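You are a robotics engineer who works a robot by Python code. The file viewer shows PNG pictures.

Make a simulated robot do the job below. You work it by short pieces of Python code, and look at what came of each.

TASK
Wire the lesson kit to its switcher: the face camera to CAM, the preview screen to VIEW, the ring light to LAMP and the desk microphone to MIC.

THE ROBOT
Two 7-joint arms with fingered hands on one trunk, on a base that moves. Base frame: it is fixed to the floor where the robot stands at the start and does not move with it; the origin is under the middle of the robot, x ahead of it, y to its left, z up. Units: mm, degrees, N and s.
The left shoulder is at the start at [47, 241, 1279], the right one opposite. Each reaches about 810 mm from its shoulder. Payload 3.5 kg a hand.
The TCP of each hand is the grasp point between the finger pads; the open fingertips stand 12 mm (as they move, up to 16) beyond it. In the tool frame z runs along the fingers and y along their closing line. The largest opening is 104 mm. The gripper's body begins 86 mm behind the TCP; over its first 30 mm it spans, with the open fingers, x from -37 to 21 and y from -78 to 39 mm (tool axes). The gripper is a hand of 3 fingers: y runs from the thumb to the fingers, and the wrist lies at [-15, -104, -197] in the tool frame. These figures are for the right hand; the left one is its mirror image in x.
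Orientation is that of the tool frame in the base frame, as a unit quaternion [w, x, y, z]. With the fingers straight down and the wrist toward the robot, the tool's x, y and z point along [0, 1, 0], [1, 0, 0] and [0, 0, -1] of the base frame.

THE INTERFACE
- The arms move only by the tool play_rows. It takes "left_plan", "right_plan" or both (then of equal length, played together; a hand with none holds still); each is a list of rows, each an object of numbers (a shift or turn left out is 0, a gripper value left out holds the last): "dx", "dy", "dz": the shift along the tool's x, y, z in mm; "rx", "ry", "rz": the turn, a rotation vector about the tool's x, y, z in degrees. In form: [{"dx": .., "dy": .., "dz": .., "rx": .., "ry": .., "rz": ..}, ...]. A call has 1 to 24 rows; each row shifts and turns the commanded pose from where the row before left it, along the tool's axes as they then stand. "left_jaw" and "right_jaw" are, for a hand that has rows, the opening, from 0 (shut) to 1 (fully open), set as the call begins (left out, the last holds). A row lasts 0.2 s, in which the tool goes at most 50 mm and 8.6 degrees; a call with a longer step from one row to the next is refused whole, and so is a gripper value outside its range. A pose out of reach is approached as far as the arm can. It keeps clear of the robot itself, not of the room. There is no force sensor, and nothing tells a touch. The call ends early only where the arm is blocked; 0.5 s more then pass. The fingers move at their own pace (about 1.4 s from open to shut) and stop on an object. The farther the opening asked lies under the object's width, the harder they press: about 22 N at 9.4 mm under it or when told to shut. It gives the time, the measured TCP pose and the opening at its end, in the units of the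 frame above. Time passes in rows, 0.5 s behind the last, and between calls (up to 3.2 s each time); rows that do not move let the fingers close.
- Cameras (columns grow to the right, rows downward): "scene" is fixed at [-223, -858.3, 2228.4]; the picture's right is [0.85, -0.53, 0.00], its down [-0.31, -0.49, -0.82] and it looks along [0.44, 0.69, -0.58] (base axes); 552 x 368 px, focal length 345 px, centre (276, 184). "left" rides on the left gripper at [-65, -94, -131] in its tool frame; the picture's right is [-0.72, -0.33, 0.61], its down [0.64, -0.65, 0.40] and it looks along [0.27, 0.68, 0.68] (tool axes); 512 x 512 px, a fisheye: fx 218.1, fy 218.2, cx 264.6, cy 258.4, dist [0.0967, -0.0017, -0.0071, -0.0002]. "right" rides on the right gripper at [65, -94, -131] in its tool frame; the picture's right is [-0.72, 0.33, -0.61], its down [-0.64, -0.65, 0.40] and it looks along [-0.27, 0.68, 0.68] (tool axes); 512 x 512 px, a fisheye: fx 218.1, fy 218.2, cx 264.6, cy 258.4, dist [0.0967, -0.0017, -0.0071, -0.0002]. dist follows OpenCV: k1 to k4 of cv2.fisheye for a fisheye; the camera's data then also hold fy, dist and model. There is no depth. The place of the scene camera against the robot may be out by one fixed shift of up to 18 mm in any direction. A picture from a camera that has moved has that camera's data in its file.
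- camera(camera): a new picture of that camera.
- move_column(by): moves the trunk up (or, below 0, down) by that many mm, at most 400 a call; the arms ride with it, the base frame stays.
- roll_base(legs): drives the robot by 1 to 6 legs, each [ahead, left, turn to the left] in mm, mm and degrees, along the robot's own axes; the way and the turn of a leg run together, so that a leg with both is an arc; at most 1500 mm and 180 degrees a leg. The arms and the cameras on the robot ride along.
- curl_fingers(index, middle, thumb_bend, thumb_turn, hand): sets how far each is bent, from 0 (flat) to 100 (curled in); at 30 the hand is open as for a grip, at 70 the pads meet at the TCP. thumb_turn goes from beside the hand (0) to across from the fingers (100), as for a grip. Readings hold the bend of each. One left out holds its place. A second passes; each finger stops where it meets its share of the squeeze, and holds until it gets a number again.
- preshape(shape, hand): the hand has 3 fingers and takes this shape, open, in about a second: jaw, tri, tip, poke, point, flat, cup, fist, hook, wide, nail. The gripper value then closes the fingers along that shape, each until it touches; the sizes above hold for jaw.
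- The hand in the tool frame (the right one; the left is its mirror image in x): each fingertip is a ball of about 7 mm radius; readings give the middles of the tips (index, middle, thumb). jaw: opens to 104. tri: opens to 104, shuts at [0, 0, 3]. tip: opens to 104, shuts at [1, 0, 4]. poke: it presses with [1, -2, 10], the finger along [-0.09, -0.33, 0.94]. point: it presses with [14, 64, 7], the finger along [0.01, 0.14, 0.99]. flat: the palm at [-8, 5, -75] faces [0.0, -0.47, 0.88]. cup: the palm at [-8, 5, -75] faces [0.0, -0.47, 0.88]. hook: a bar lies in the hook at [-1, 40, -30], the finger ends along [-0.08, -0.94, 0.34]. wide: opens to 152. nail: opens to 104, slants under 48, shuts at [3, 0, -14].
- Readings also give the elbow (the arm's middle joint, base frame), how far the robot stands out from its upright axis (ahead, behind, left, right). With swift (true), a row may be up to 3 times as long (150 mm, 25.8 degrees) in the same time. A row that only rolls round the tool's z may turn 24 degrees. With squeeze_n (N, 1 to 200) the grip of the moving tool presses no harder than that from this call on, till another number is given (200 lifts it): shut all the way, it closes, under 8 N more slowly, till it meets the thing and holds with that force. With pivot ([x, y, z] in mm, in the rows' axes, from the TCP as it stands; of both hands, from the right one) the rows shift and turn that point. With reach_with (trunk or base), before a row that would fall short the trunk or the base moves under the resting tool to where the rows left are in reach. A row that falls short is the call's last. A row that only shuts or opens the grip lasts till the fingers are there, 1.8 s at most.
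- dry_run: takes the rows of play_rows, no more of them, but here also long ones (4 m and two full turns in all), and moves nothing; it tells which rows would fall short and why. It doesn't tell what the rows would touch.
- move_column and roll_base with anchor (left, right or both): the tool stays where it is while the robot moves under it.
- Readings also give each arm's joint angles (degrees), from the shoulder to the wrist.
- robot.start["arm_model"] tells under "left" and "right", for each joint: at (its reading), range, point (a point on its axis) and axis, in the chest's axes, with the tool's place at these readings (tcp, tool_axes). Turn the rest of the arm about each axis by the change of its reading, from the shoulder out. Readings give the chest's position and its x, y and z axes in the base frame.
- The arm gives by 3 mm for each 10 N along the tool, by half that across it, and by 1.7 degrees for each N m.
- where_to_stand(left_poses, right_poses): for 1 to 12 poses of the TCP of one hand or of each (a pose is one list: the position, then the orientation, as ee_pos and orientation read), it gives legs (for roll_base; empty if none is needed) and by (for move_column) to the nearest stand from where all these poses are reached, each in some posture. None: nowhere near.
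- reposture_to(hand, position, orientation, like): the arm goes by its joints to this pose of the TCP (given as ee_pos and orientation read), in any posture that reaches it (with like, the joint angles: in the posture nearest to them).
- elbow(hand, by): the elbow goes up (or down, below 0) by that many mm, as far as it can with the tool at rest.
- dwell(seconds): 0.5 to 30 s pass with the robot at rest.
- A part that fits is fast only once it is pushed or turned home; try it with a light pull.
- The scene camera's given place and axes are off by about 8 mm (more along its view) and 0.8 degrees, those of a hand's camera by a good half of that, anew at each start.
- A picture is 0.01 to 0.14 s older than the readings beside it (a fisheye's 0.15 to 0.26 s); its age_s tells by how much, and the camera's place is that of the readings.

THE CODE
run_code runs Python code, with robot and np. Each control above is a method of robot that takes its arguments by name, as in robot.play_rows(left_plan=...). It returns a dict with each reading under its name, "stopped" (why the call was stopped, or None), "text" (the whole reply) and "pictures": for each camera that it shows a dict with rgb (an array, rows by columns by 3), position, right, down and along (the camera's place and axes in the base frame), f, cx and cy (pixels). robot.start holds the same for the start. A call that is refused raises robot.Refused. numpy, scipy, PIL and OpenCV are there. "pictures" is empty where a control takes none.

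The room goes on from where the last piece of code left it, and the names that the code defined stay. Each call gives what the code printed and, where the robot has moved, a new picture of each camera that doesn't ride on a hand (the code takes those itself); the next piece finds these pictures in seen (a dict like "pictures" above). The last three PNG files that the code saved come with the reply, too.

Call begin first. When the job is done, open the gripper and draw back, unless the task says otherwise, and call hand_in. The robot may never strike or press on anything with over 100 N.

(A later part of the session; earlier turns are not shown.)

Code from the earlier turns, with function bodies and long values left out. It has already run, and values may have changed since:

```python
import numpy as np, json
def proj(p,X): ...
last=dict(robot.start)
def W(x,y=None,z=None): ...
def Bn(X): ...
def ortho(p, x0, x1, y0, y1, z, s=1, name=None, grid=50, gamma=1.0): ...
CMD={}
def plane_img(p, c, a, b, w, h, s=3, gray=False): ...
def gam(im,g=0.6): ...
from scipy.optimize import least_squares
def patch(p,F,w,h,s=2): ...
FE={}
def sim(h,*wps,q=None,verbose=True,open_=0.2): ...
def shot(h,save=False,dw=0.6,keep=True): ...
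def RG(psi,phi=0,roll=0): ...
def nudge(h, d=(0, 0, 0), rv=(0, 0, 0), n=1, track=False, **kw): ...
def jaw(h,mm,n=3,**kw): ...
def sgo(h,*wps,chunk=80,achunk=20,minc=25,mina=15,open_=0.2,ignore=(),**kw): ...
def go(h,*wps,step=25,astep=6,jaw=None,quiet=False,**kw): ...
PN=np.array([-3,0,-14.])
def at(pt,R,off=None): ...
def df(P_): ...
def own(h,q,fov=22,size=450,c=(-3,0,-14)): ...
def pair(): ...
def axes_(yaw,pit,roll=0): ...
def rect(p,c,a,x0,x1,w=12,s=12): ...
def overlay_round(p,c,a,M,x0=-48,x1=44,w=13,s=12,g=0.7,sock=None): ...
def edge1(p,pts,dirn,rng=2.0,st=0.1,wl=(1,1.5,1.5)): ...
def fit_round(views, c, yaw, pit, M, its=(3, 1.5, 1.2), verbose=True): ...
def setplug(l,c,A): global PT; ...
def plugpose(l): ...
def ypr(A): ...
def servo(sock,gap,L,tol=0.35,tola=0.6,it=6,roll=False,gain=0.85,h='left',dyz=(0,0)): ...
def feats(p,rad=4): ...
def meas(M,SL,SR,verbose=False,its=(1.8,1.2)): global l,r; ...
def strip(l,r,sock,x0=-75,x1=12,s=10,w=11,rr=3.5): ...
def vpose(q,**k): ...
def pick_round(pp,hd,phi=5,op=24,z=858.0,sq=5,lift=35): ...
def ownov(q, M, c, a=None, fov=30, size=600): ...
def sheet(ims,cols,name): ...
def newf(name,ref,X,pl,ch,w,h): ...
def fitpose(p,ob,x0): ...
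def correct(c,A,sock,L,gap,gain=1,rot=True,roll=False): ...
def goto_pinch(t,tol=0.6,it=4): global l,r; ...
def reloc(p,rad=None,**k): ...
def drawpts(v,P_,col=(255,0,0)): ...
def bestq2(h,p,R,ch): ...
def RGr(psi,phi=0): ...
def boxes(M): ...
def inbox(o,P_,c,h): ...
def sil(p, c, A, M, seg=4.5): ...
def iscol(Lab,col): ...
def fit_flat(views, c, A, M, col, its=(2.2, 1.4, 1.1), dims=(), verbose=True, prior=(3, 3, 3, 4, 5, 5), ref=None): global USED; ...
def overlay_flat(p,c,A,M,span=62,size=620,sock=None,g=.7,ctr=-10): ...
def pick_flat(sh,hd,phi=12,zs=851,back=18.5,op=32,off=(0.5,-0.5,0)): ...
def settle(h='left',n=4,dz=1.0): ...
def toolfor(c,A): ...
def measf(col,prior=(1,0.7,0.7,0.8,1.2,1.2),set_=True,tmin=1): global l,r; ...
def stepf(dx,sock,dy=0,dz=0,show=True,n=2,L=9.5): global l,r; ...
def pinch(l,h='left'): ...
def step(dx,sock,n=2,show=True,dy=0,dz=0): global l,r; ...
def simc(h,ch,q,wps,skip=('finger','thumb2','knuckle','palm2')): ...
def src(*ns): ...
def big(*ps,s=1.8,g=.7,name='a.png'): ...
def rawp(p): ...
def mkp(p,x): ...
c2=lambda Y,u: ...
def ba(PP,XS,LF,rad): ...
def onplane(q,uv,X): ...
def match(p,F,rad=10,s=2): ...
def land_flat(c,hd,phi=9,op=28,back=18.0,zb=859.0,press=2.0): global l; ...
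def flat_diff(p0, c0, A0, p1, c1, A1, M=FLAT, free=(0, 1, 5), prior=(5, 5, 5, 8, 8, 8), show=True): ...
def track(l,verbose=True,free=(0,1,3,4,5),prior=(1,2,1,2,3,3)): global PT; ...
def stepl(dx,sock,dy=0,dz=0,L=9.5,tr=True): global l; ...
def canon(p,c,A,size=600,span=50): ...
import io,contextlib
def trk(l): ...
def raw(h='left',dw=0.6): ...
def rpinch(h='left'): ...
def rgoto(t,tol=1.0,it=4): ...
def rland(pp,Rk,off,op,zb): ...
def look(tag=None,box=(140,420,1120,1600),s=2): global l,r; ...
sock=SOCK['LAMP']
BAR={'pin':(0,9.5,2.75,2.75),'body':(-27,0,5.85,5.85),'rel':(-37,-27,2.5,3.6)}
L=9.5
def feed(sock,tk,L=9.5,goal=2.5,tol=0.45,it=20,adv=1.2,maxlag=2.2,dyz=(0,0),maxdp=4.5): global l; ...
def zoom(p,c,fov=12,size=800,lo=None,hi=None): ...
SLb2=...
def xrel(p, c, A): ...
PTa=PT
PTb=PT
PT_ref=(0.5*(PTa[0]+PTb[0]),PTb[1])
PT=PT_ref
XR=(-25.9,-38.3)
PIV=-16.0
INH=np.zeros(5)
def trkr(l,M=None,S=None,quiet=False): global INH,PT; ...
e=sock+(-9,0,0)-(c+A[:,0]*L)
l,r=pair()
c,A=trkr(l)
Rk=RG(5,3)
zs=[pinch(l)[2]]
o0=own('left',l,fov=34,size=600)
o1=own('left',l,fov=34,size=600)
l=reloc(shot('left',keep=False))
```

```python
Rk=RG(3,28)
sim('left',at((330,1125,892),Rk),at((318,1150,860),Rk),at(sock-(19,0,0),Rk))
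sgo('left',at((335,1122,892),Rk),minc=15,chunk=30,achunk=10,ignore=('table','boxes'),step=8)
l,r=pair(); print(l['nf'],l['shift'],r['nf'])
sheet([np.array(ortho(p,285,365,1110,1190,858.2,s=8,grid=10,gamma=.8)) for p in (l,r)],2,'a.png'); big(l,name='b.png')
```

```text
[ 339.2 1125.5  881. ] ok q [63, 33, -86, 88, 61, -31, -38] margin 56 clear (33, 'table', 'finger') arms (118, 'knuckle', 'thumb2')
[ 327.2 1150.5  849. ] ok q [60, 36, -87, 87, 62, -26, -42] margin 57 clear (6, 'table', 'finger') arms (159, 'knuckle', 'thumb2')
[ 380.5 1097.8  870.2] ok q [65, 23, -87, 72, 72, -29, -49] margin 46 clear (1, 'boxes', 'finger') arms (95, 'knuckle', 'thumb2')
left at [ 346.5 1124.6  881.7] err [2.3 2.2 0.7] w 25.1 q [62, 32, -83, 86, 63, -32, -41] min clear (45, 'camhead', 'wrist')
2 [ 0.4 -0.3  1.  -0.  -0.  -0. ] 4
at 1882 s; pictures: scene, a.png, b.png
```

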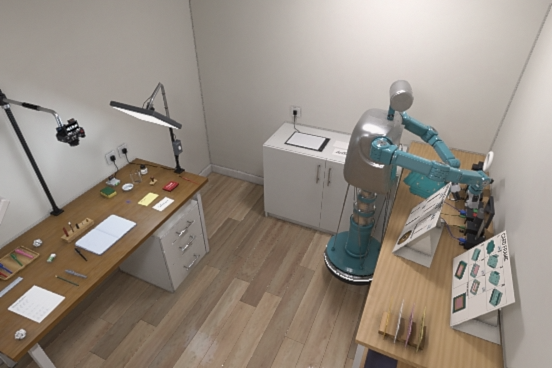

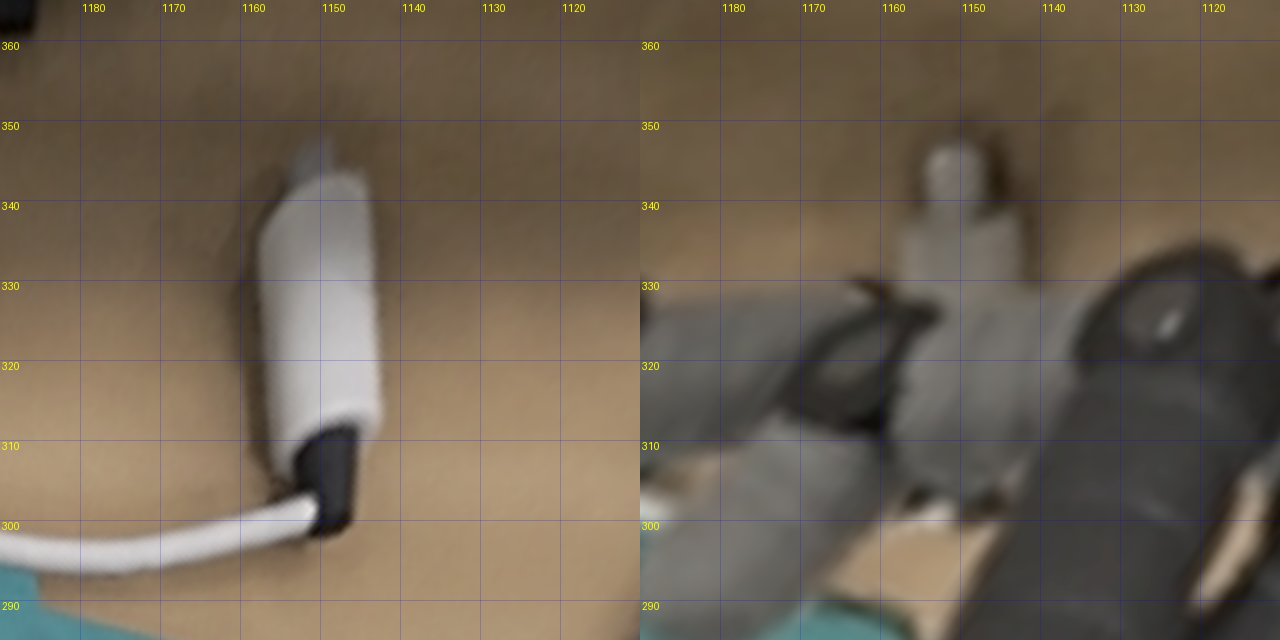

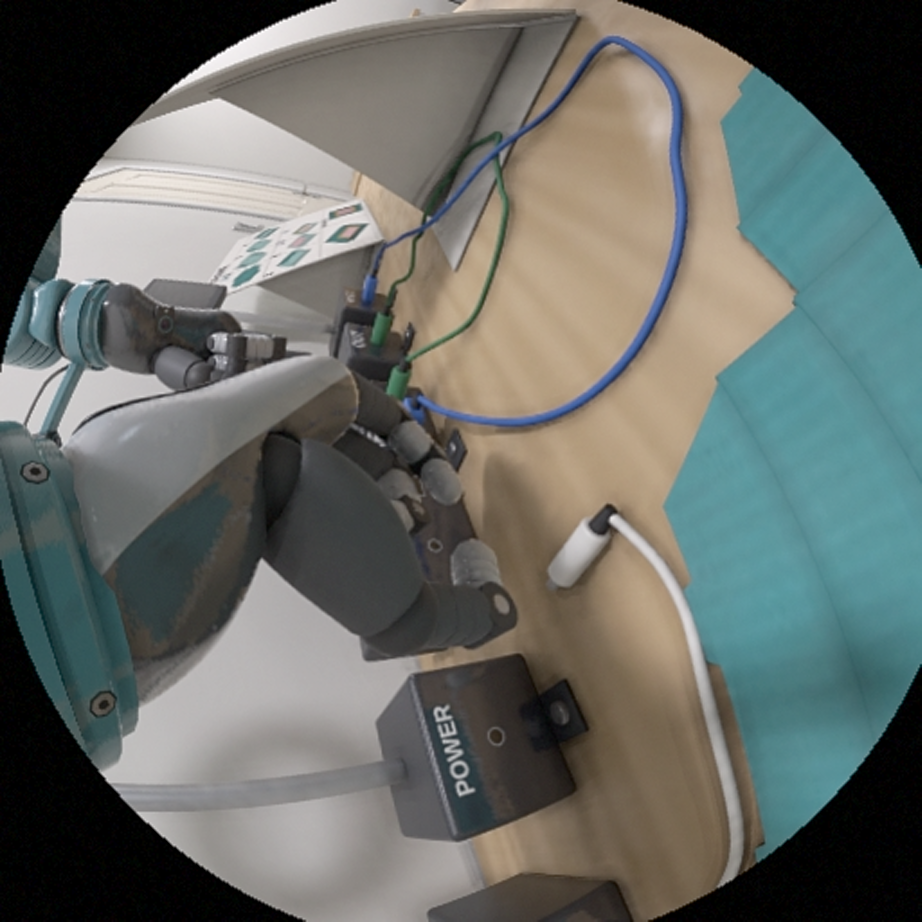

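```python
G=[l]
for w in (at((345,1100,890),RG(6,28)),at((335,1090,915),RG(4,18)),at((305,1075,930),RG(0,9)),at((300,1130,925),RG(0,14)),at((310,1170,905),RG(5,28))):
    sgo('left',w,minc=15,chunk=40,achunk=10,ignore=('table','boxes'),step=12); G.append(reloc(shot('left',keep=False)))
print([g['nf'] for g in G])
sheet([np.array(ortho(p,230,420,1040,1300,853,s=2.4,grid=20,gamma=.7)) for p in G],3,'a.png')
sheet([gam(plane_img(p,(390.3,1190,882),(0,-1,0),(0,0,1),300,76,s=3),.6) for p in G],2,'b.png')
```

```text
left at [ 355.  1101.8  878.6] err [ 0.9  0.9 -0.4] w 25.1 q [61, 27, -82, 83, 56, -34, -34] min clear (97, 'camhead', 'wrist')
left at [ 344.1 1092.   901.7] err [ 1.9  1.5 -0.9] w 25.1 q [66, 26, -82, 80, 75, -42, -42] min clear (89, 'camhead', 'wrist')
left at [ 311.9 1076.9  916.5] err [ 1.7  1.9 -0.1] w 25.1 q [68, 24, -80, 80, 86, -50, -46] min clear (91, 'ring', 'wrist')
left at [ 307.3 1133.   910.6] err [ 1.   3.  -1.5] w 25.1 q [66, 34, -81, 89, 83, -45, -48] min clear (82, 'camhead', 'wrist')
left at [ 319.2 1173.7  894.7] err [0.  2.9 0.7] w 25.1 q [60, 43, -81, 98, 60, -34, -37] min clear (85, 'camhead', 'roll')
[2, 3, 3, 4, 3, 1]
at 1892 s; pictures: scene, a.png, b.png
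```

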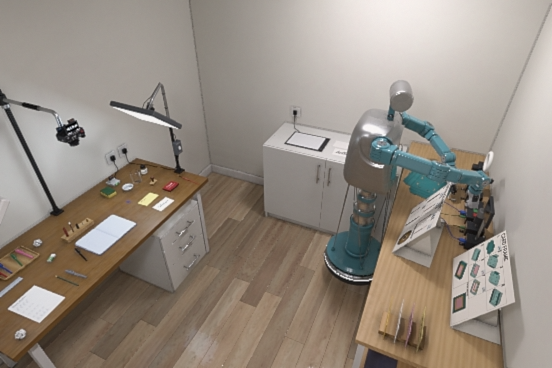

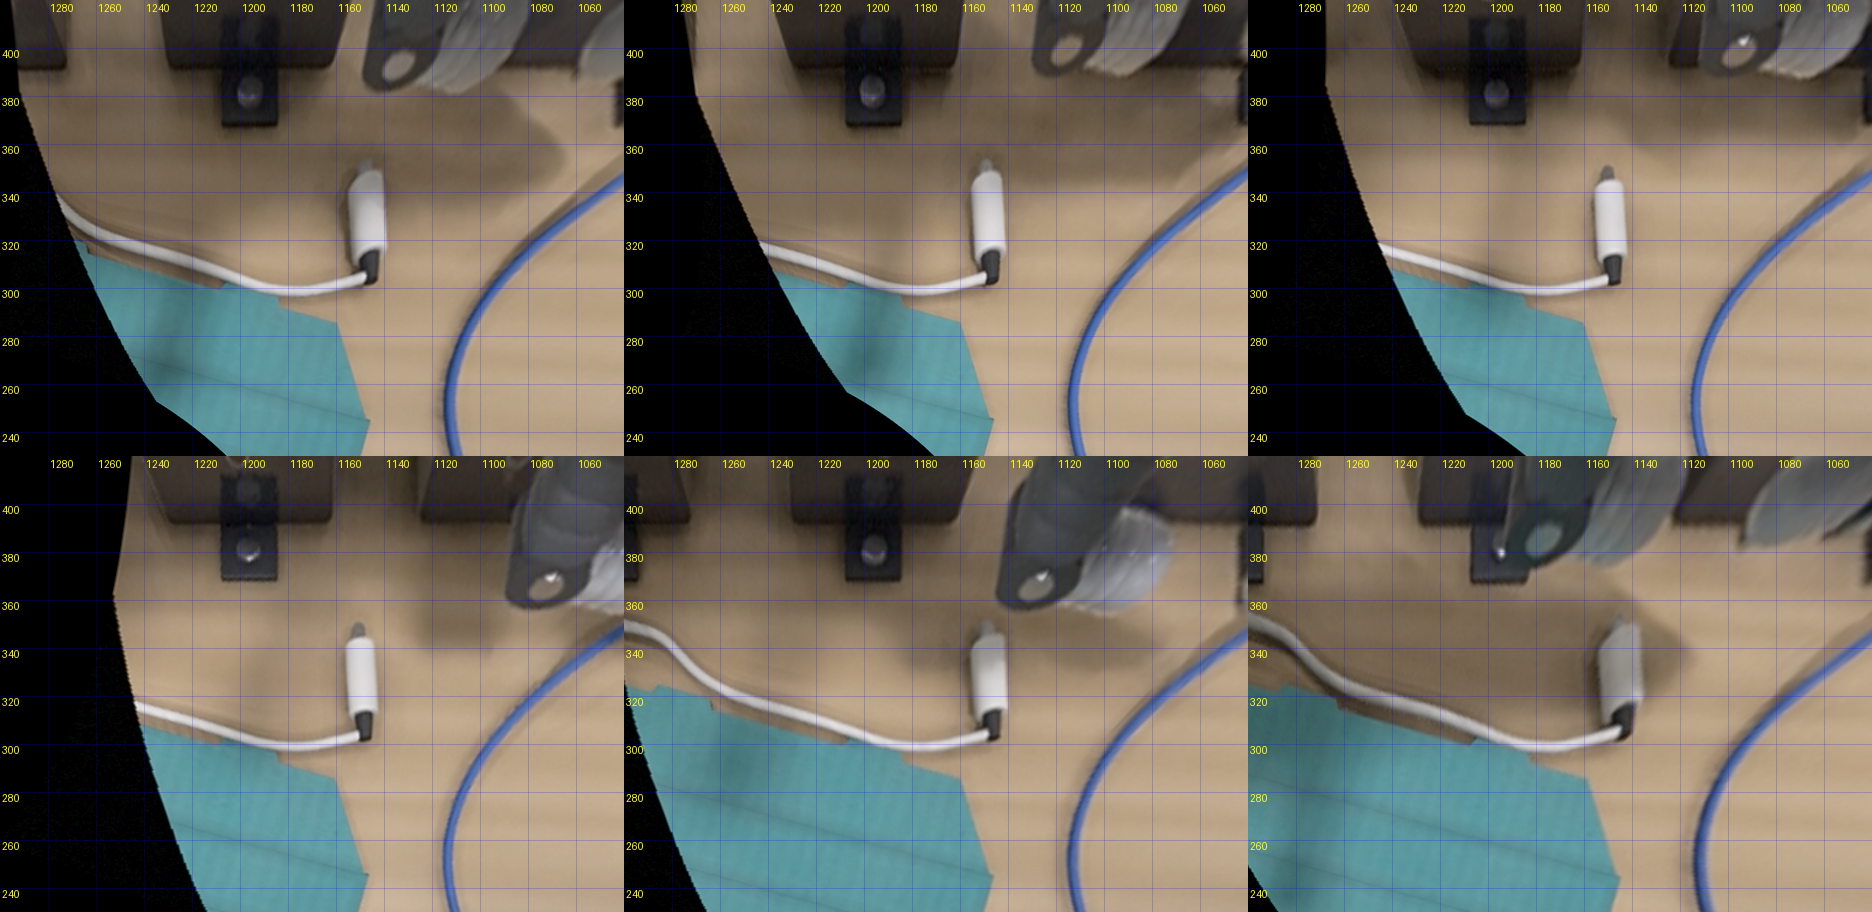

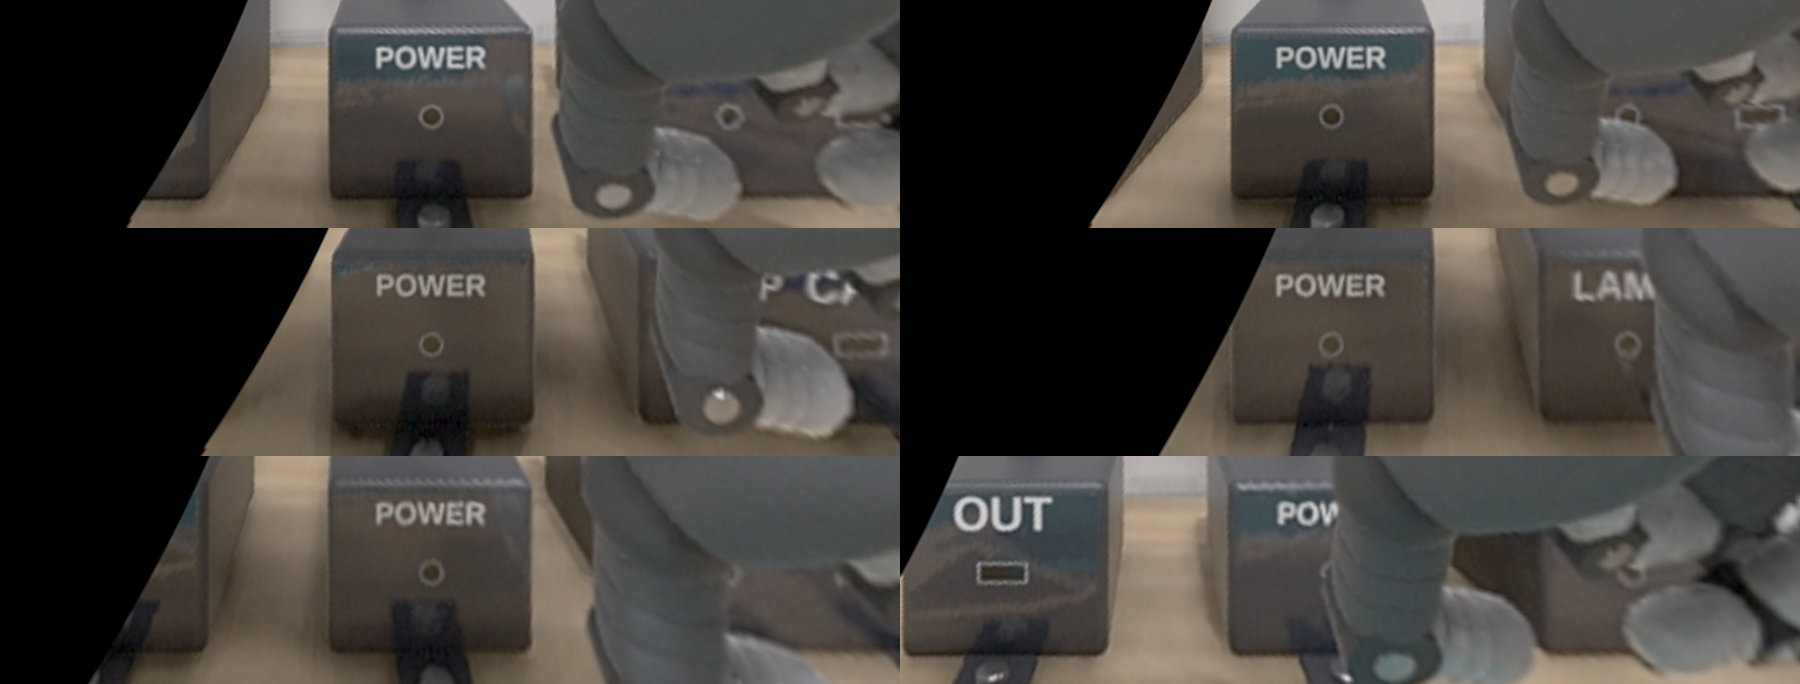

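```python
NEW={'tl1':((284,1161,853.5),'top','teal',16,16,3),'tl2':((246,1147,853.5),'top','teal',20,20,3),'tl3':((210,1155,853.5),'top','teal',20,20,3),'fP':((371,1196,853.3),'top','gray',32,10,2)}
PP=[rawp(p) for p in G]; XS=np.array([p['shift'] for p in G]); LF={}
for n,(X,pl,ch,w,h,i) in NEW.items():
    F=dict(X=np.array(X,float),pl=pl,ch=ch,w=w,h=h,ri=i); ref=mkp(PP[i],XS[i]); F['T']=patch(ref,F,w,h)[0]; F['uv']=proj(ref,W(F['X'])); LF[n]=F
FEall=FE; FE={k:v for k,v in FEall.items() if 'near' not in v}
XS=ba(PP,XS,LF,3); XS=ba(PP,XS,LF,3); FE=FEall
for n in LF: F=dict(LF[n]); F['hands']=('left',); FE[n]=F
```

```text
0 [1.23, -0.38, 0.54, -0.02, -0.06, 0.01] tl1(0.1,0.1) tl2(0.0,-0.1) tl3(-0.1,-0.0) fP(-0.0,-0.0) tPOWER(-0.0,0.0)
1 [0.23, -1.12, -0.96, -0.09, -0.0, -0.12] tl1(0.0,-0.0) tl2(0.0,-0.0) fP(-0.1,-0.0) tPOWER(0.1,0.0)
2 [1.51, -0.59, 0.78, 0.03, -0.03, 0.03] tl1(-0.0,-0.0) tl2(0.0,0.0) fP(0.2,0.0) tPOWER(-0.1,0.0) sPOWER(0.0,-0.0)
3 [1.7, -0.51, -0.14, -0.11, -0.15, -0.01] tl1(-0.0,0.1) tl2(-0.0,-0.1) tl3(-0.0,0.0) fP(0.0,-0.0) sPOWER(0.0,-0.0) sLAMP(0.2,-0.0) b1(-0.2,0.0)
4 [2.18, -1.15, -1.05, -0.12, -0.06, -0.1] tl1(-0.1,-0.1) tl2(-0.0,0.1) tl3(0.0,0.0) fP(-0.0,-0.1) tPOWER(-0.1,0.0) sPOWER(0.1,0.0)
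5 [1.74, -0.56, -0.59, -0.03, 0.02, 0.01] tl1(-0.0,-0.1) tl2(-0.0,0.1) tl3(0.0,-0.0) fP(0.0,0.2) sCAMERA(-0.0,-0.1)
{'tl1': [284.0, 1160.9, 854.2], 'tl2': [246.2, 1146.8, 853.7], 'tl3': [210.3, 1154.7, 853.3], 'fP': [372.2, 1196.2, 851.8]} [ 1.4 -0.7 -0.2 -0.  -0.  -0. ]
0 [1.36, -0.21, 0.62, -0.05, -0.03, -0.04] tl1(-0.0,0.0) tl2(0.0,0.0) tl3(0.0,-0.0) fP(0.0,-0.0) tPOWER(-0.0,0.0)
1 [0.23, -1.1, -1.02, -0.08, -0.02, -0.13] tl1(0.1,-0.0) tl2(-0.0,-0.0) fP(-0.2,-0.0) tPOWER(0.1,0.0)
2 [1.61, -0.55, 0.73, 0.02, -0.03, 0.03] tl1(-0.1,-0.0) tl2(0.0,0.0) fP(0.1,0.0) tPOWER(-0.1,0.0) sPOWER(0.0,-0.0)
3 [1.78, -0.5, -0.12, -0.11, -0.13, -0.01] tl1(-0.0,0.0) tl2(-0.0,-0.0) tl3(0.0,0.0) fP(0.0,-0.0) sPOWER(0.0,0.0) sLAMP(0.2,-0.0) b1(-0.2,0.0)
4 [2.11, -1.24, -1.14, -0.1, -0.09, -0.09] tl1(0.0,0.0) tl2(0.0,-0.0) tl3(-0.1,0.0) fP(-0.0,-0.1) tPOWER(-0.1,0.0) sPOWER(0.1,0.0)
5 [1.8, -0.44, -0.57, -0.04, 0.03, -0.02] tl1(-0.0,-0.0) tl2(-0.0,0.0) tl3(0.0,-0.0) fP(0.0,0.2) sCAMERA(-0.0,-0.1)
{'tl1': [284.1, 1160.8, 854.1], 'tl2': [246.2, 1146.7, 853.7], 'tl3': [210.3, 1154.7, 853.3], 'fP': [372.1, 1196.3, 851.8]} [ 1.5 -0.7 -0.3 -0.  -0.  -0. ]
at 1892 s; pictures: none, as the robot has not moved
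```

```python
def land(pp,Rk,off,op,zb,sq=None):
    global l
    if abs(last['left_width']-op)>2.5: jaw('left',op,3)
    sgo('left',at(np.r_[pp[:2],zb+24],Rk,off),minc=12,ignore=('table',),achunk=10); go('left',at(np.r_[pp[:2],zb+11],Rk,off),step=6,quiet=True)
    l=reloc(shot('left',keep=False)); goto_pinch(np.r_[pp[:2],zb+4.5],tol=0.7)
    zs=[pinch(l)[2]]
    for k in range(7):
        nudge('left',(0,0,-1.3),track=True); l=reloc(shot('left',keep=False,dw=0.5)); zs.append(pinch(l)[2])
        if k>=2 and zs[-3]-zs[-1]<0.7 and zs[-1]<zb+2.5: break
    print('z',np.round(zs,1),'xy err',np.round(pinch(l)[:2]-pp[:2],2),l['nf'])
Rk=RG(9,28); pp=np.array([319.5,1149.7])
land(pp,Rk,PN,24,858.8)
sheet([own('left',l,fov=34,size=600)],2,'a.png')
```

```text
left at [ 330.7 1155.5  872.6] err [2.1 4.3 0.8] w 25.1 q [57, 37, -80, 93, 51, -34, -29] min clear (49, 'boxes', 'finger')
pinch err [-0.6  0.7 -0.3] 6
z [863.  862.1 861.  860.1 859.5 858.9 858.5 858.4] xy err [ 0.7 -0.7] 5
at 1904 s; pictures: scene, a.png
```

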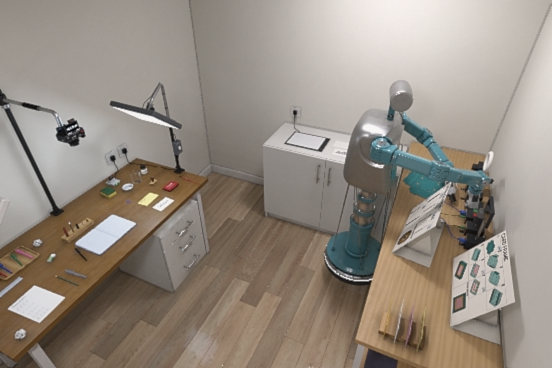

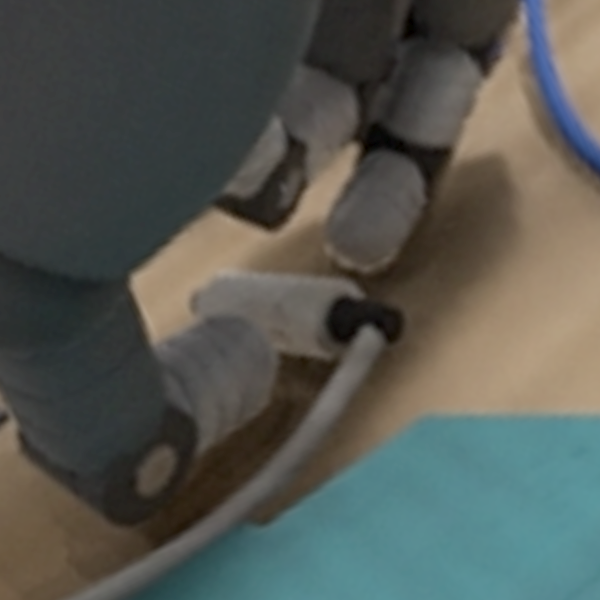

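```python
nudge('left',(0,0,1.0),track=True); jaw('left',0,8,squeeze_n=5); l=reloc(shot('left',keep=False)); o0=own('left',l,fov=34,size=500); print(last['left_width'],pinch(l))
for k in range(3): nudge('left',(0,0,8),n=1,track=True)
jaw('left',0,4,squeeze_n=10); l=reloc(shot('left',keep=False)); o1=own('left',l,fov=34,size=500); print(last['left_width'])
sgo('left',at((328,1100,890),RG(6,28)),minc=15,chunk=30,ignore=('table','boxes'),step=8)
l,r=pair(); print(l['nf'],r['nf']); pc=pinch(l); c0=pc+(17.5,-0.7,-1)
sheet([o0,o1,own('left',l,fov=34,size=500)],3,'b.png')
sheet([overlay_round(p,c0,np.array([1.,0,0]),BAR,x0=-48,x1=22,w=16) for p in (l,r)],2,'a.png')
```

```text
8.7 [ 320.  1148.2  858.6]
6.9
left at [ 337.2 1105.1  879.6] err [-0.   4.1  0.6] w 6.9 q [60, 30, -81, 88, 51, -36, -29] min clear (108, 'camhead', 'roll')
6 4
at 1914 s; pictures: scene, b.png, a.png
```

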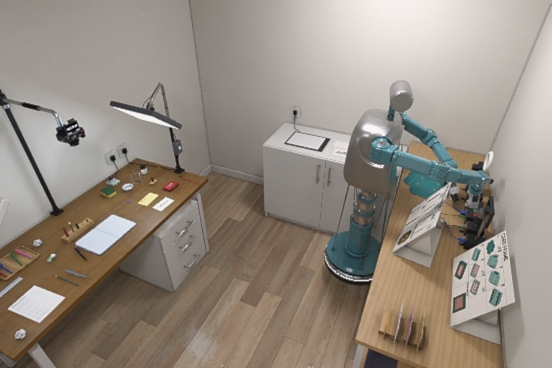

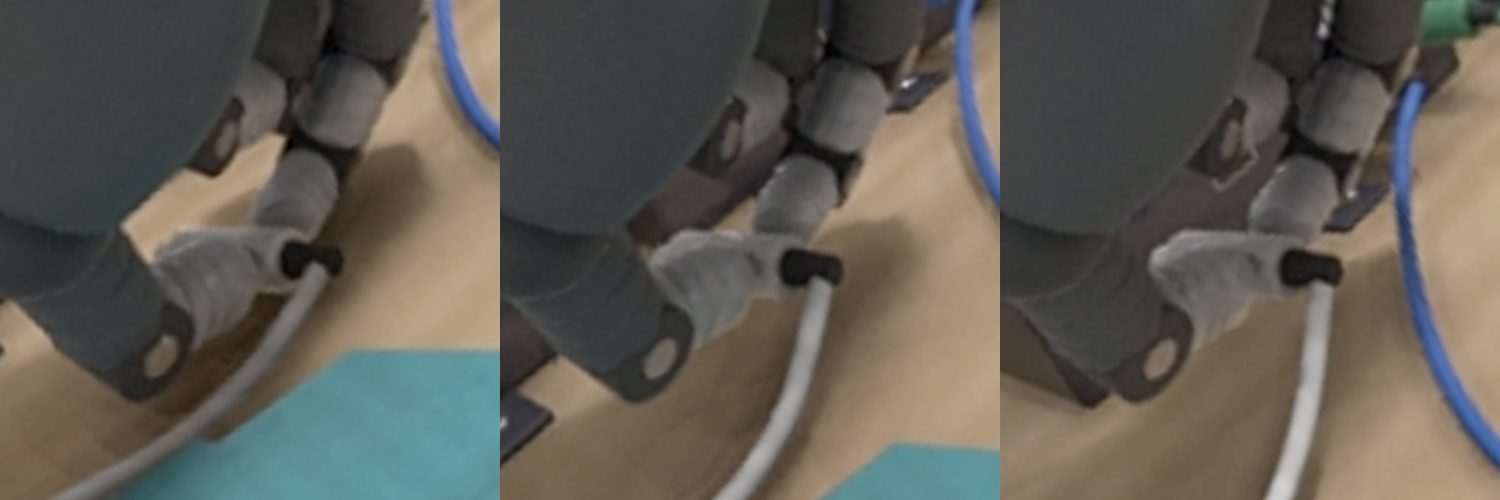

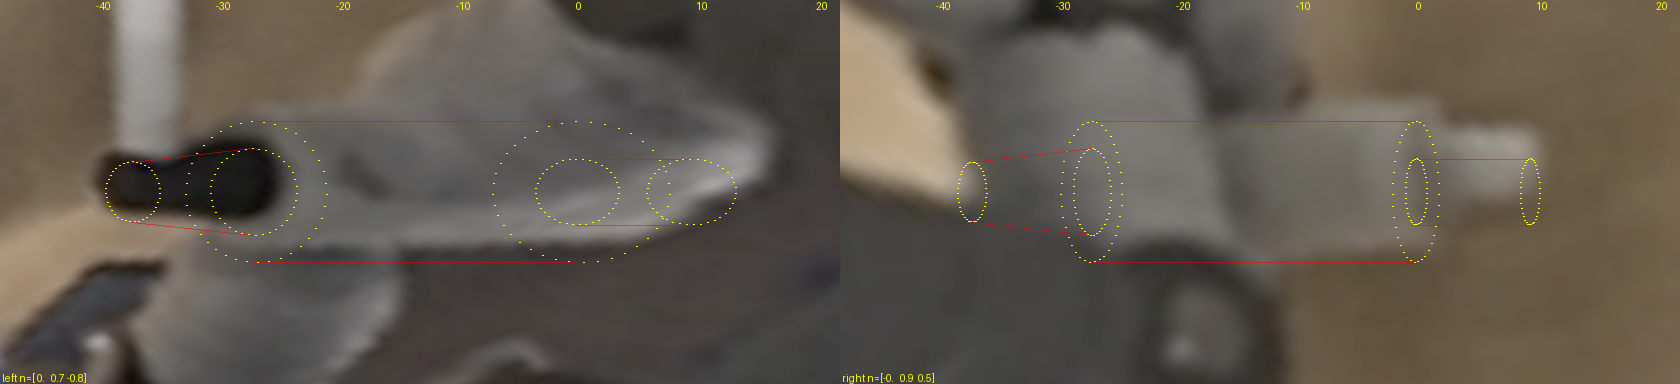

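```python
SLb=[('body',-1,-14,-9),('body',-1,-9,-4),('body',-1,-4,0),('rel',1,-30,-27.5),('rel',-1,-30,-27.5),('rel',-1,-37,-35)]
SRb=[('pin',1,3,5.5),('pin',1,5.5,8.5),('pin',-1,3,5.5),('pin',-1,5.5,8.5),('body',1,-8,-4),('body',1,-4,-0.5),('body',-1,-11,-6),('body',-1,-6,-1),('pin',0,9.5,1)]
c1,y1,p1=fit_round([(l,SLb),(r,SRb)],c0+(0,2.2,-0.6),3.5,0,BAR,its=(1.8,1.3,1.1)); A1=axes_(y1,p1); setplug(l,c1,A1); print(PT[0],pinch(l)-c1)
o1=[overlay_round(p,c1,A1[:,0],BAR,x0=-48,x1=22,w=14) for p in (l,r)]
correct(c1,A1,sock,L,16); c1,A1=meas(BAR,SLb,SRb,verbose=True); print(PT[0],c1+A1[:,0]*L-sock,l['nf'],r['nf'])
sheet(o1+[overlay_round(p,c1,A1[:,0],BAR,x0=-48,x1=30,w=14,s=11,sock=(sock,3.6)) for p in (l,r)],2,'a.png')
```

```text
lbody-1@-14:-0.13 lbody-1@-9:0.00 lbody-1@-4:0.08 lrel+1@-30:0.06 lrel-1@-30:-0.03 lrel-1@-37:0.01 rpin+1@3:0.26 rpin+1@5:-0.06 rpin-1@3:0.03 rpin-1@5:-0.17 rbody+1@-8:0.40 rbody+1@-4:0.23 rbody-1@-11:-0.28 rbody-1@-6:-0.37 rpin+0@9:-0.00
shoulder [346.56, 1105.45, 890.77] yaw 5.39 pit 2.71 tip [356.0, 1106.34, 891.22] sd [0.31, 0.1, 0.12, 0.75, 0.67]
[10.8 -1.  -4.9] [-17.   -1.6   1.4]
lbody-1@-14:-0.09 lbody-1@-9:-0.03 lbody-1@-4:0.09 lrel+1@-30:0.16 lrel-1@-30:-0.11 lrel-1@-37:0.00 rpin+1@3:0.27 rpin+1@5:0.07 rpin-1@3:-0.31 rpin-1@5:-0.15 rbody+1@-8:0.44 rbody+1@-4:0.44 rbody-1@-11:-0.22 rbody-1@-6:-0.35 rpin+0@9:0.01
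shoulder [366.24, 1095.14, 881.12] yaw 0.75 pit 1.13 tip [375.74, 1095.26, 881.31] sd [0.3, 0.1, 0.13, 0.73, 0.66]
[11.9 -0.6 -4.1] [-14.6  -2.1   0.2] 4 4
at 1916 s; pictures: scene, a.png
```

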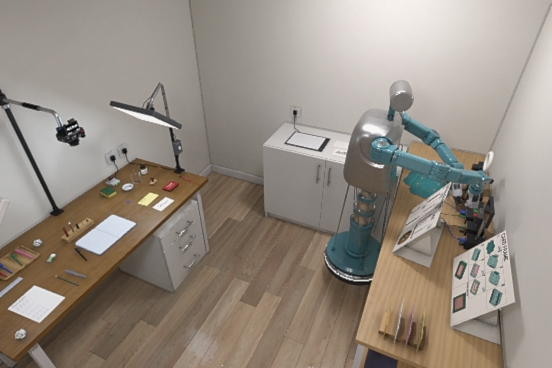

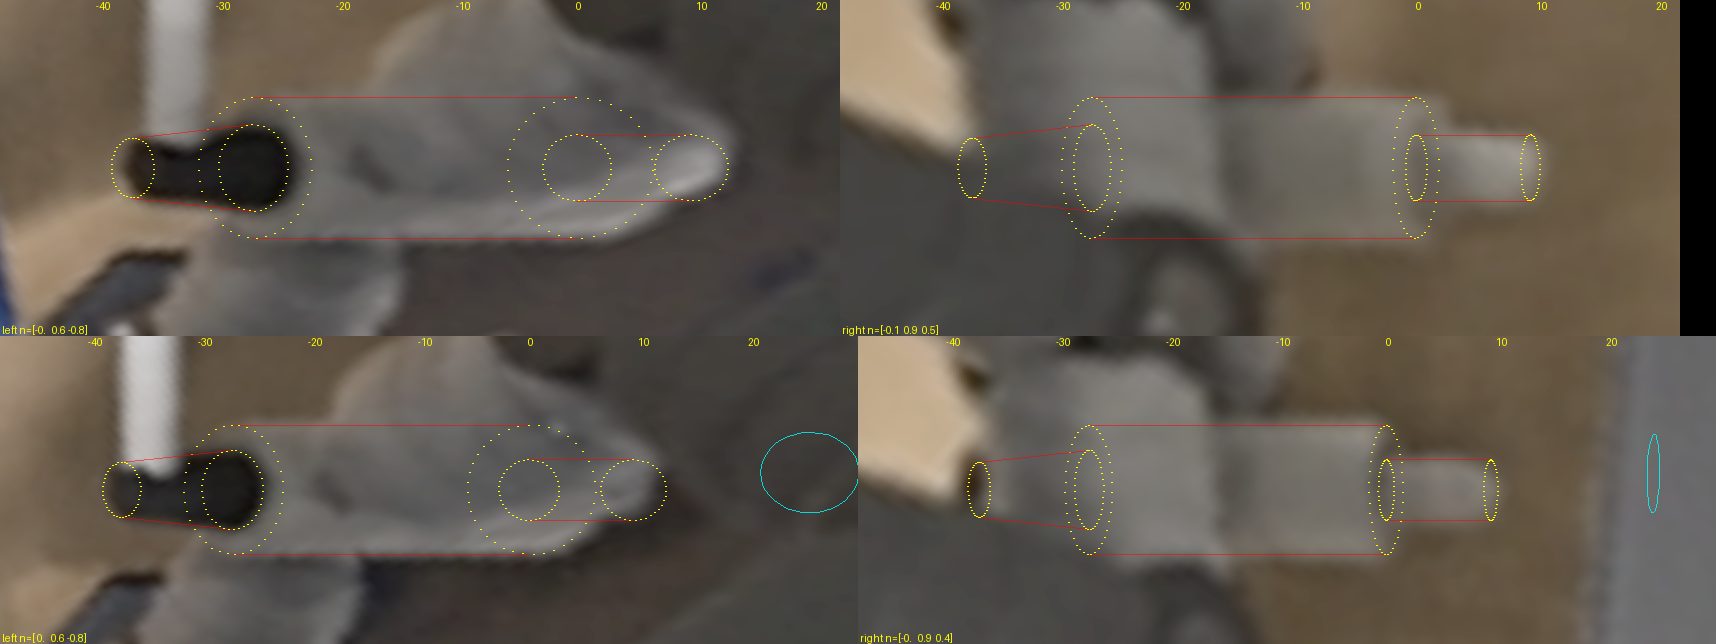

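```python
BAR={'pin':(0,9.5,2.9,2.9),'body':(-27,0,6.2,6.2),'rel':(-37,-27,2.5,3.6)}
HID=7.0
def trk2(l_,M=None):
    global r,PT
    M=BAR; r=reloc(shot('right',keep=False,dw=0)); c,A,v=plugpose(l_); y=ypr(A); lim=sock[0]-HID-c[0]
    SR_=[s for s in SRb if s[1]!=0 and s[3]<lim]
    with contextlib.redirect_stdout(io.StringIO()): c1,yy,pp=fit_round2([(l_,SLb),(r,SR_)],c,y[0],y[1],M,its=(1.8,1.2),prior=(0.05,1.5,1.5,1.2,2.5))
    A=axes_(yy,pp); xr=xrel(l_,c1,A); dx=xr[0]-XR[0]
    if abs(dx)<4: c1=c1+A[:,0]*dx
    setplug(l_,c1,A); P=v[0]
    print('tip',np.round(c1+A[:,0]*M['pin'][1]-sock,2).tolist(),'yp',np.round([yy,pp],1).tolist(),'| PT',np.round(PT[0],1).tolist(),'w',last['left_width'],'lag',np.round(P-CMD['left'][0],1).tolist(),l_['nf'],r['nf'],len(SR_)); return c1,A
setplug(l,c1+(-0.5,0,0),A1); XR=xrel(l,c1+(-0.5,0,0),A1); print(XR)
c,A=feed(sock,trk2,goal=2.5,maxlag=2.5,maxdp=7)
sheet([overlay_round(p,c,A[:,0],BAR,x0=-48,x1=30,w=14,s=11,sock=(sock,3.6)) for p in (l,r)],2,'a.png')
```

```text
(np.float64(-23.3), np.float64(-37.8))
tip [-15.34, -1.89, -0.52] yp [0.3, -0.3] | PT [11.0, -0.8, -4.1] w 6.9 lag [2.5, 0.9, 2.5] 4 4 8
tip [-13.01, -0.47, -0.71] yp [0.6, -0.2] | PT [11.0, -0.9, -4.1] w 6.9 lag [1.8, 1.2, 2.0] 5 4 8
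tip [-9.4, -1.23, -0.32] yp [0.5, -0.2] | PT [10.9, -0.9, -4.2] w 6.9 lag [2.5, 0.2, 2.0] 4 4 8
tip [-6.58, -0.47, -0.51] yp [0.6, 0.1] | PT [11.0, -1.0, -4.2] w 6.9 lag [2.2, 0.3, 1.6] 4 4 8
tip [-3.32, 0.07, 0.81] yp [0.5, 0.9] | PT [10.9, -1.0, -4.5] w 6.9 lag [2.8, 0.6, 2.3] 5 4 6
tip [-2.27, 0.47, -0.24] yp [0.6, 1.1] | PT [11.0, -1.0, -4.4] w 6.9 lag [2.4, 1.0, 1.6] 5 4 4
tip [-1.61, 0.4, -0.13] yp [0.8, 0.9] | PT [11.0, -1.0, -4.4] w 6.9 lag [2.3, 1.2, 1.7] 5 4 4
tip [-0.59, 0.1, 0.14] yp [0.8, -0.3] | PT [10.9, -1.1, -4.1] w 6.8 lag [2.1, 1.0, 2.3] 5 4 4
tip [0.16, 0.32, 0.26] yp [0.4, 0.8] | PT [11.0, -0.9, -4.1] w 6.9 lag [1.6, 1.5, 2.3] 5 4 4
tip [0.41, -0.13, -0.0] yp [1.6, -0.6] | PT [9.3, -1.5, -4.7] w 6.9 lag [2.4, 0.5, 2.7] 5 4 4
tip [0.87, 0.12, 0.28] yp [1.0, 2.4] | PT [9.6, -1.3, -5.0] w 6.9 lag [1.6, 1.0, 2.0] 5 4 4
tip [1.22, 0.03, 0.26] yp [0.7, 3.3] | PT [9.7, -1.3, -5.2] w 6.9 lag [0.7, 1.0, 1.6] 5 4 4
tip [2.11, 0.14, 0.28] yp [0.1, 4.4] | PT [9.9, -1.0, -5.3] w 6.9 lag [0.2, 1.5, 1.3] 5 4 4
tip [2.25, 0.09, 0.22] yp [0.4, 4.7] | PT [9.5, -1.2, -5.7] w 6.9 lag [-0.2, 1.2, 1.0] 5 4 4
at 1933 s; pictures: scene, a.png
```

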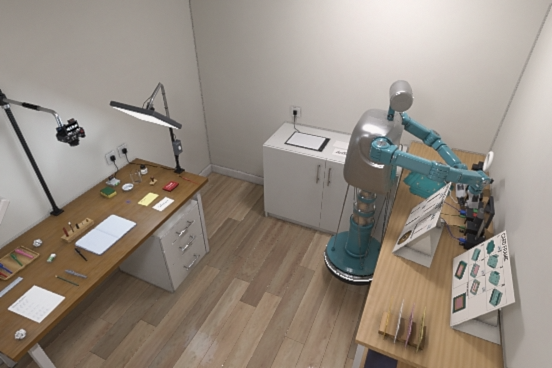

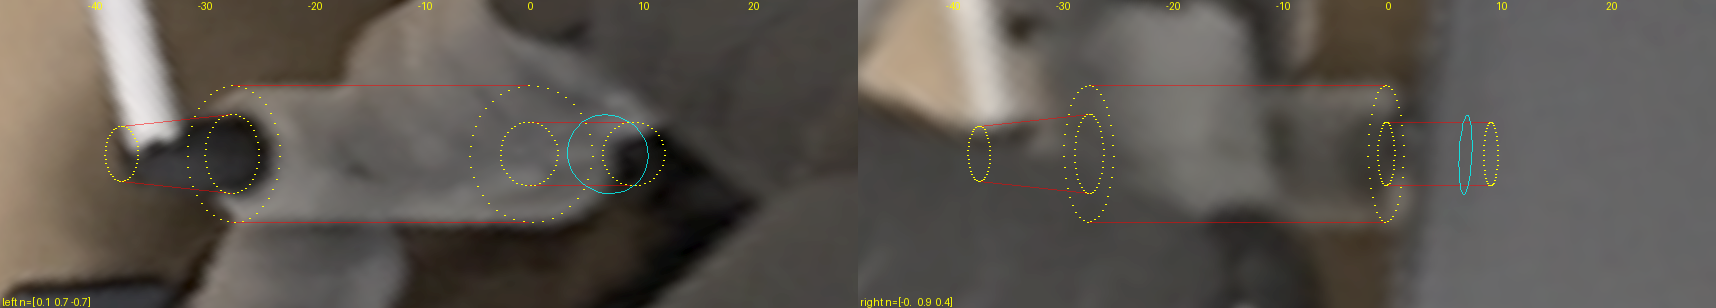

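```python
def push(sock,tk,c,A,n=8,adv=1.0,maxlag=-6,L=9.5,g=0.45,arm=26):
    global l
    for k in range(n):
        y=ypr(A); dz=np.clip(g*arm*np.radians(y[1]),-1.2,1.2); dy=np.clip(g*arm*np.radians(y[0]),-1,1)
        nudge('left',(adv if abs(y[1])<3.5 else 0.2*adv,dy,dz),n=2,track=True); l=reloc(shot('left',keep=False,dw=0.5)); c,A=tk(l)
        if (vpose(l)[0]-CMD['left'][0])[0]<maxlag or abs(ypr(A)[1])>10: break
    return c,A
c,A=push(sock,trk2,c,A,n=8,maxlag=-3.5)
sheet([overlay_round(p,c,A[:,0],BAR,x0=-48,x1=30,w=14,s=11,sock=(sock,3.6)) for p in (l,r)],2,'a.png')
```

```text
tip [2.79, 0.24, 0.37] yp [0.4, 2.1] | PT [9.6, -1.1, -5.0] w 6.9 lag [-0.3, 1.4, 1.2] 5 4 4
tip [4.18, 0.8, 0.94] yp [1.2, 1.8] | PT [9.3, -0.9, -5.0] w 7.0 lag [0.3, 1.9, 1.5] 5 4 2
tip [4.18, 1.17, 1.13] yp [1.9, 2.1] | PT [9.4, -1.2, -5.1] w 7.0 lag [-0.7, 1.6, 1.1] 5 4 2
tip [4.39, 1.09, 1.08] yp [2.5, 2.2] | PT [9.4, -1.2, -5.0] w 7.0 lag [-1.6, 1.1, 0.7] 5 4 2
tip [5.56, 1.85, 1.87] yp [2.6, 5.5] | PT [9.7, -1.1, -4.8] w 6.3 lag [-1.7, 1.4, 0.6] 5 4 2
tip [6.14, 2.3, 2.25] yp [3.9, 4.9] | PT [10.0, -1.2, -4.3] w 6.3 lag [-1.8, 0.9, 0.2] 5 4 2
tip [6.59, 1.85, 1.62] yp [4.3, 2.8] | PT [9.3, -1.1, -3.4] w 6.2 lag [-1.4, -0.2, 0.1] 5 4 1
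tip [5.61, 2.55, 4.11] yp [3.8, 5.8] | PT [6.0, -1.2, -4.2] w 6.2 lag [0.0, -0.4, 2.3] 5 4 0
at 1942 s; pictures: scene, a.png
```

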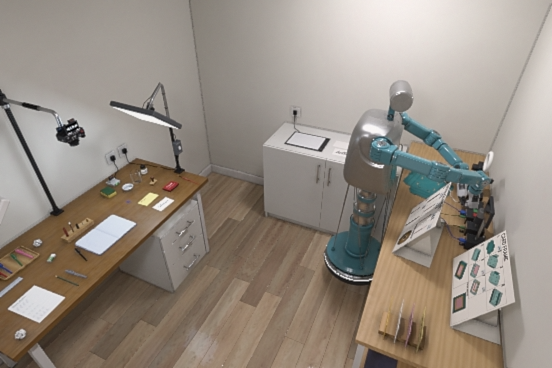

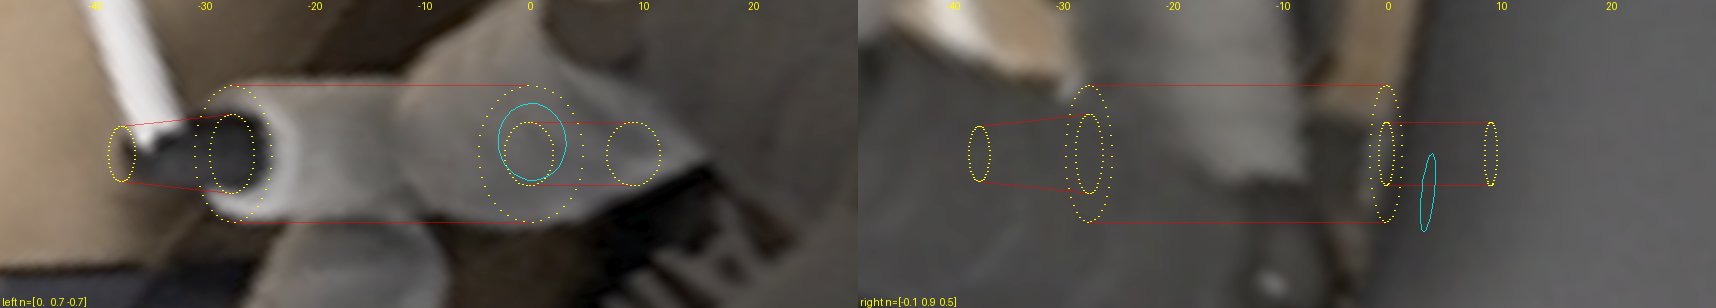

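```python
print(pinch(l)-sock)
nudge('left',(-1.5,-1,-2),n=2,track=True); jaw('left',22,5); l,r=pair(); print(pinch(l)-sock)
o=strip(l,r,sock,x0=-58,x1=12,s=10,w=15)
go('left',(CMD['left'][0]+(-22,0,0),CMD['left'][1]),step=4,quiet=True) if False else None
sheet(o,2,'a.png')
```

```text
[-16.8   1.9   8.1]
[-16.4   3.    5.6]
at 1945 s; pictures: scene, a.png
```

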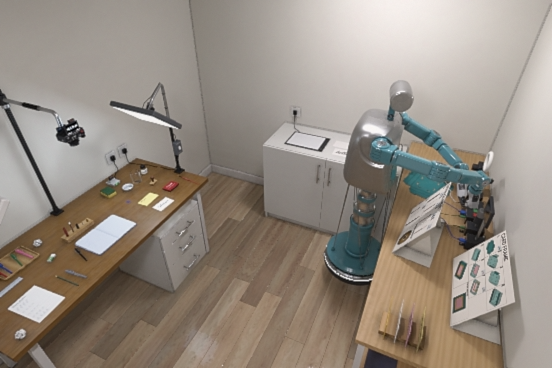

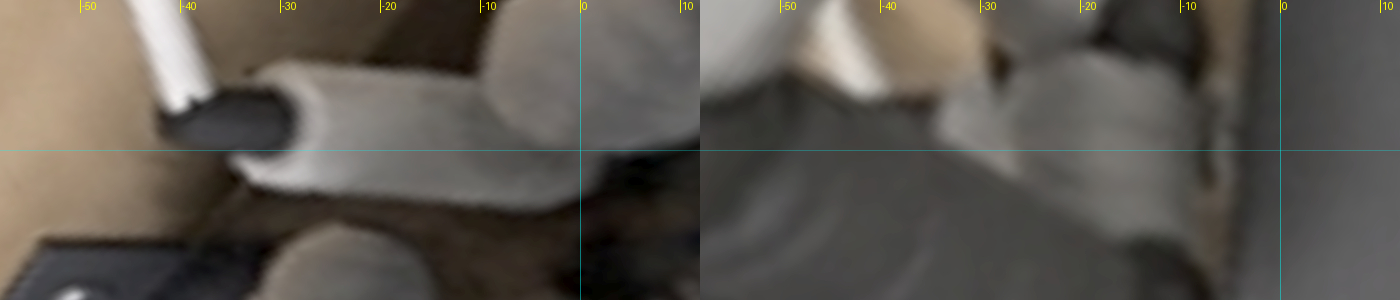

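```python
goto_pinch(sock+(-36.5,1.5,3),tol=1.0,it=2); l,r=pair(); o=strip(l,r,sock,x0=-58,x1=12,s=10,w=15)
cD,yD,pD=fit_round2([(l,[('body',-1,-14,-9),('body',-1,-9,-4)]),(r,[('body',1,-12,-7),('body',1,-7,-3),('body',-1,-12,-7),('body',-1,-7,-3)])],sock+(-4,0.2,-0.5),-1,4,BAR,its=(2,1.3),prior=(0.1,1,1,3,3))
print('relief',cD+axes_(yD,pD)[:,0]*-33-sock)
sheet(o,2,'a.png')
```

```text
pinch err [0.6 0.3 0.7] 5
lbody-1@-14:0.01 lbody-1@-9:-0.01 rbody+1@-12:0.15 rbody+1@-7:0.09 rbody-1@-12:-0.11 rbody-1@-7:-0.13
shoulder [386.33, 1098.12, 881.14] yaw -4.01 pit 2.78 tip [395.79, 1097.45, 881.6] sd [0.1, 0.24, 0.31, 1.67, 2.0]
relief [-36.9   3.1  -1.6]
at 1948 s; pictures: scene, a.png
```

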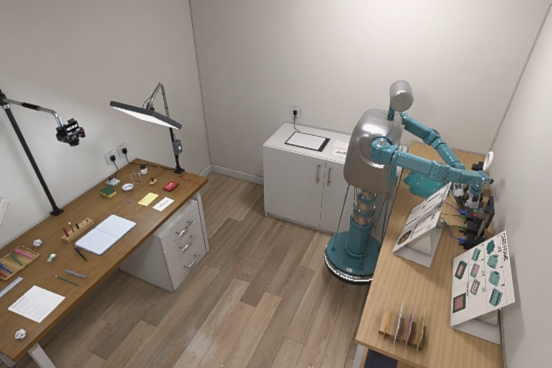

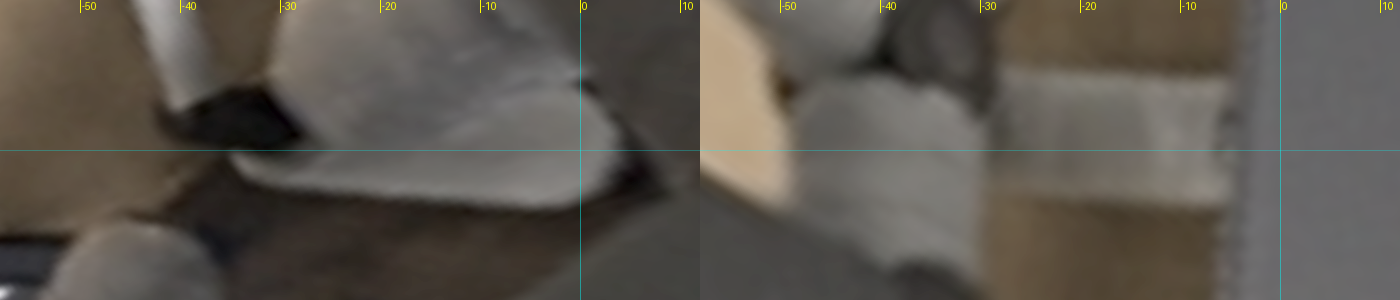

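```python
goto_pinch(sock+(-37.5,2.3,-0.7),tol=0.6); jaw('left',0,7,squeeze_n=8); l,r=pair(); print(pinch(l)-sock,last['left_width'],np.round(vpose(l)[0]-CMD['left'][0],1)); ims=strip(l,r,sock,x0=-58,x1=12,s=10,w=15)
step(0.5,sock,dy=-1.5,dz=1.0)
for k in range(3): step(1.5,sock,dz=0.2)
sheet(ims,2,'a.png')
```

```text
pinch err [-0.3 -0.1  0.1] 4
[-38.1   2.2  -0.9] 1.3 [1.5 1.7 1.5]
pinch [-38.1   0.7  -0.6] lag [1.  1.7 0.9] 0.7 4
pinch [-38.    0.7  -0.5] lag [-0.4  1.6  0.8] 0.7 4
pinch [-37.8  -0.2  -0.7] lag [-1.7  0.8  0.4] 1.5 4
pinch [-37.2  -0.   -0.3] lag [-2.5  1.   0.6] 1.4 4
at 1958 s; pictures: scene, a.png
```

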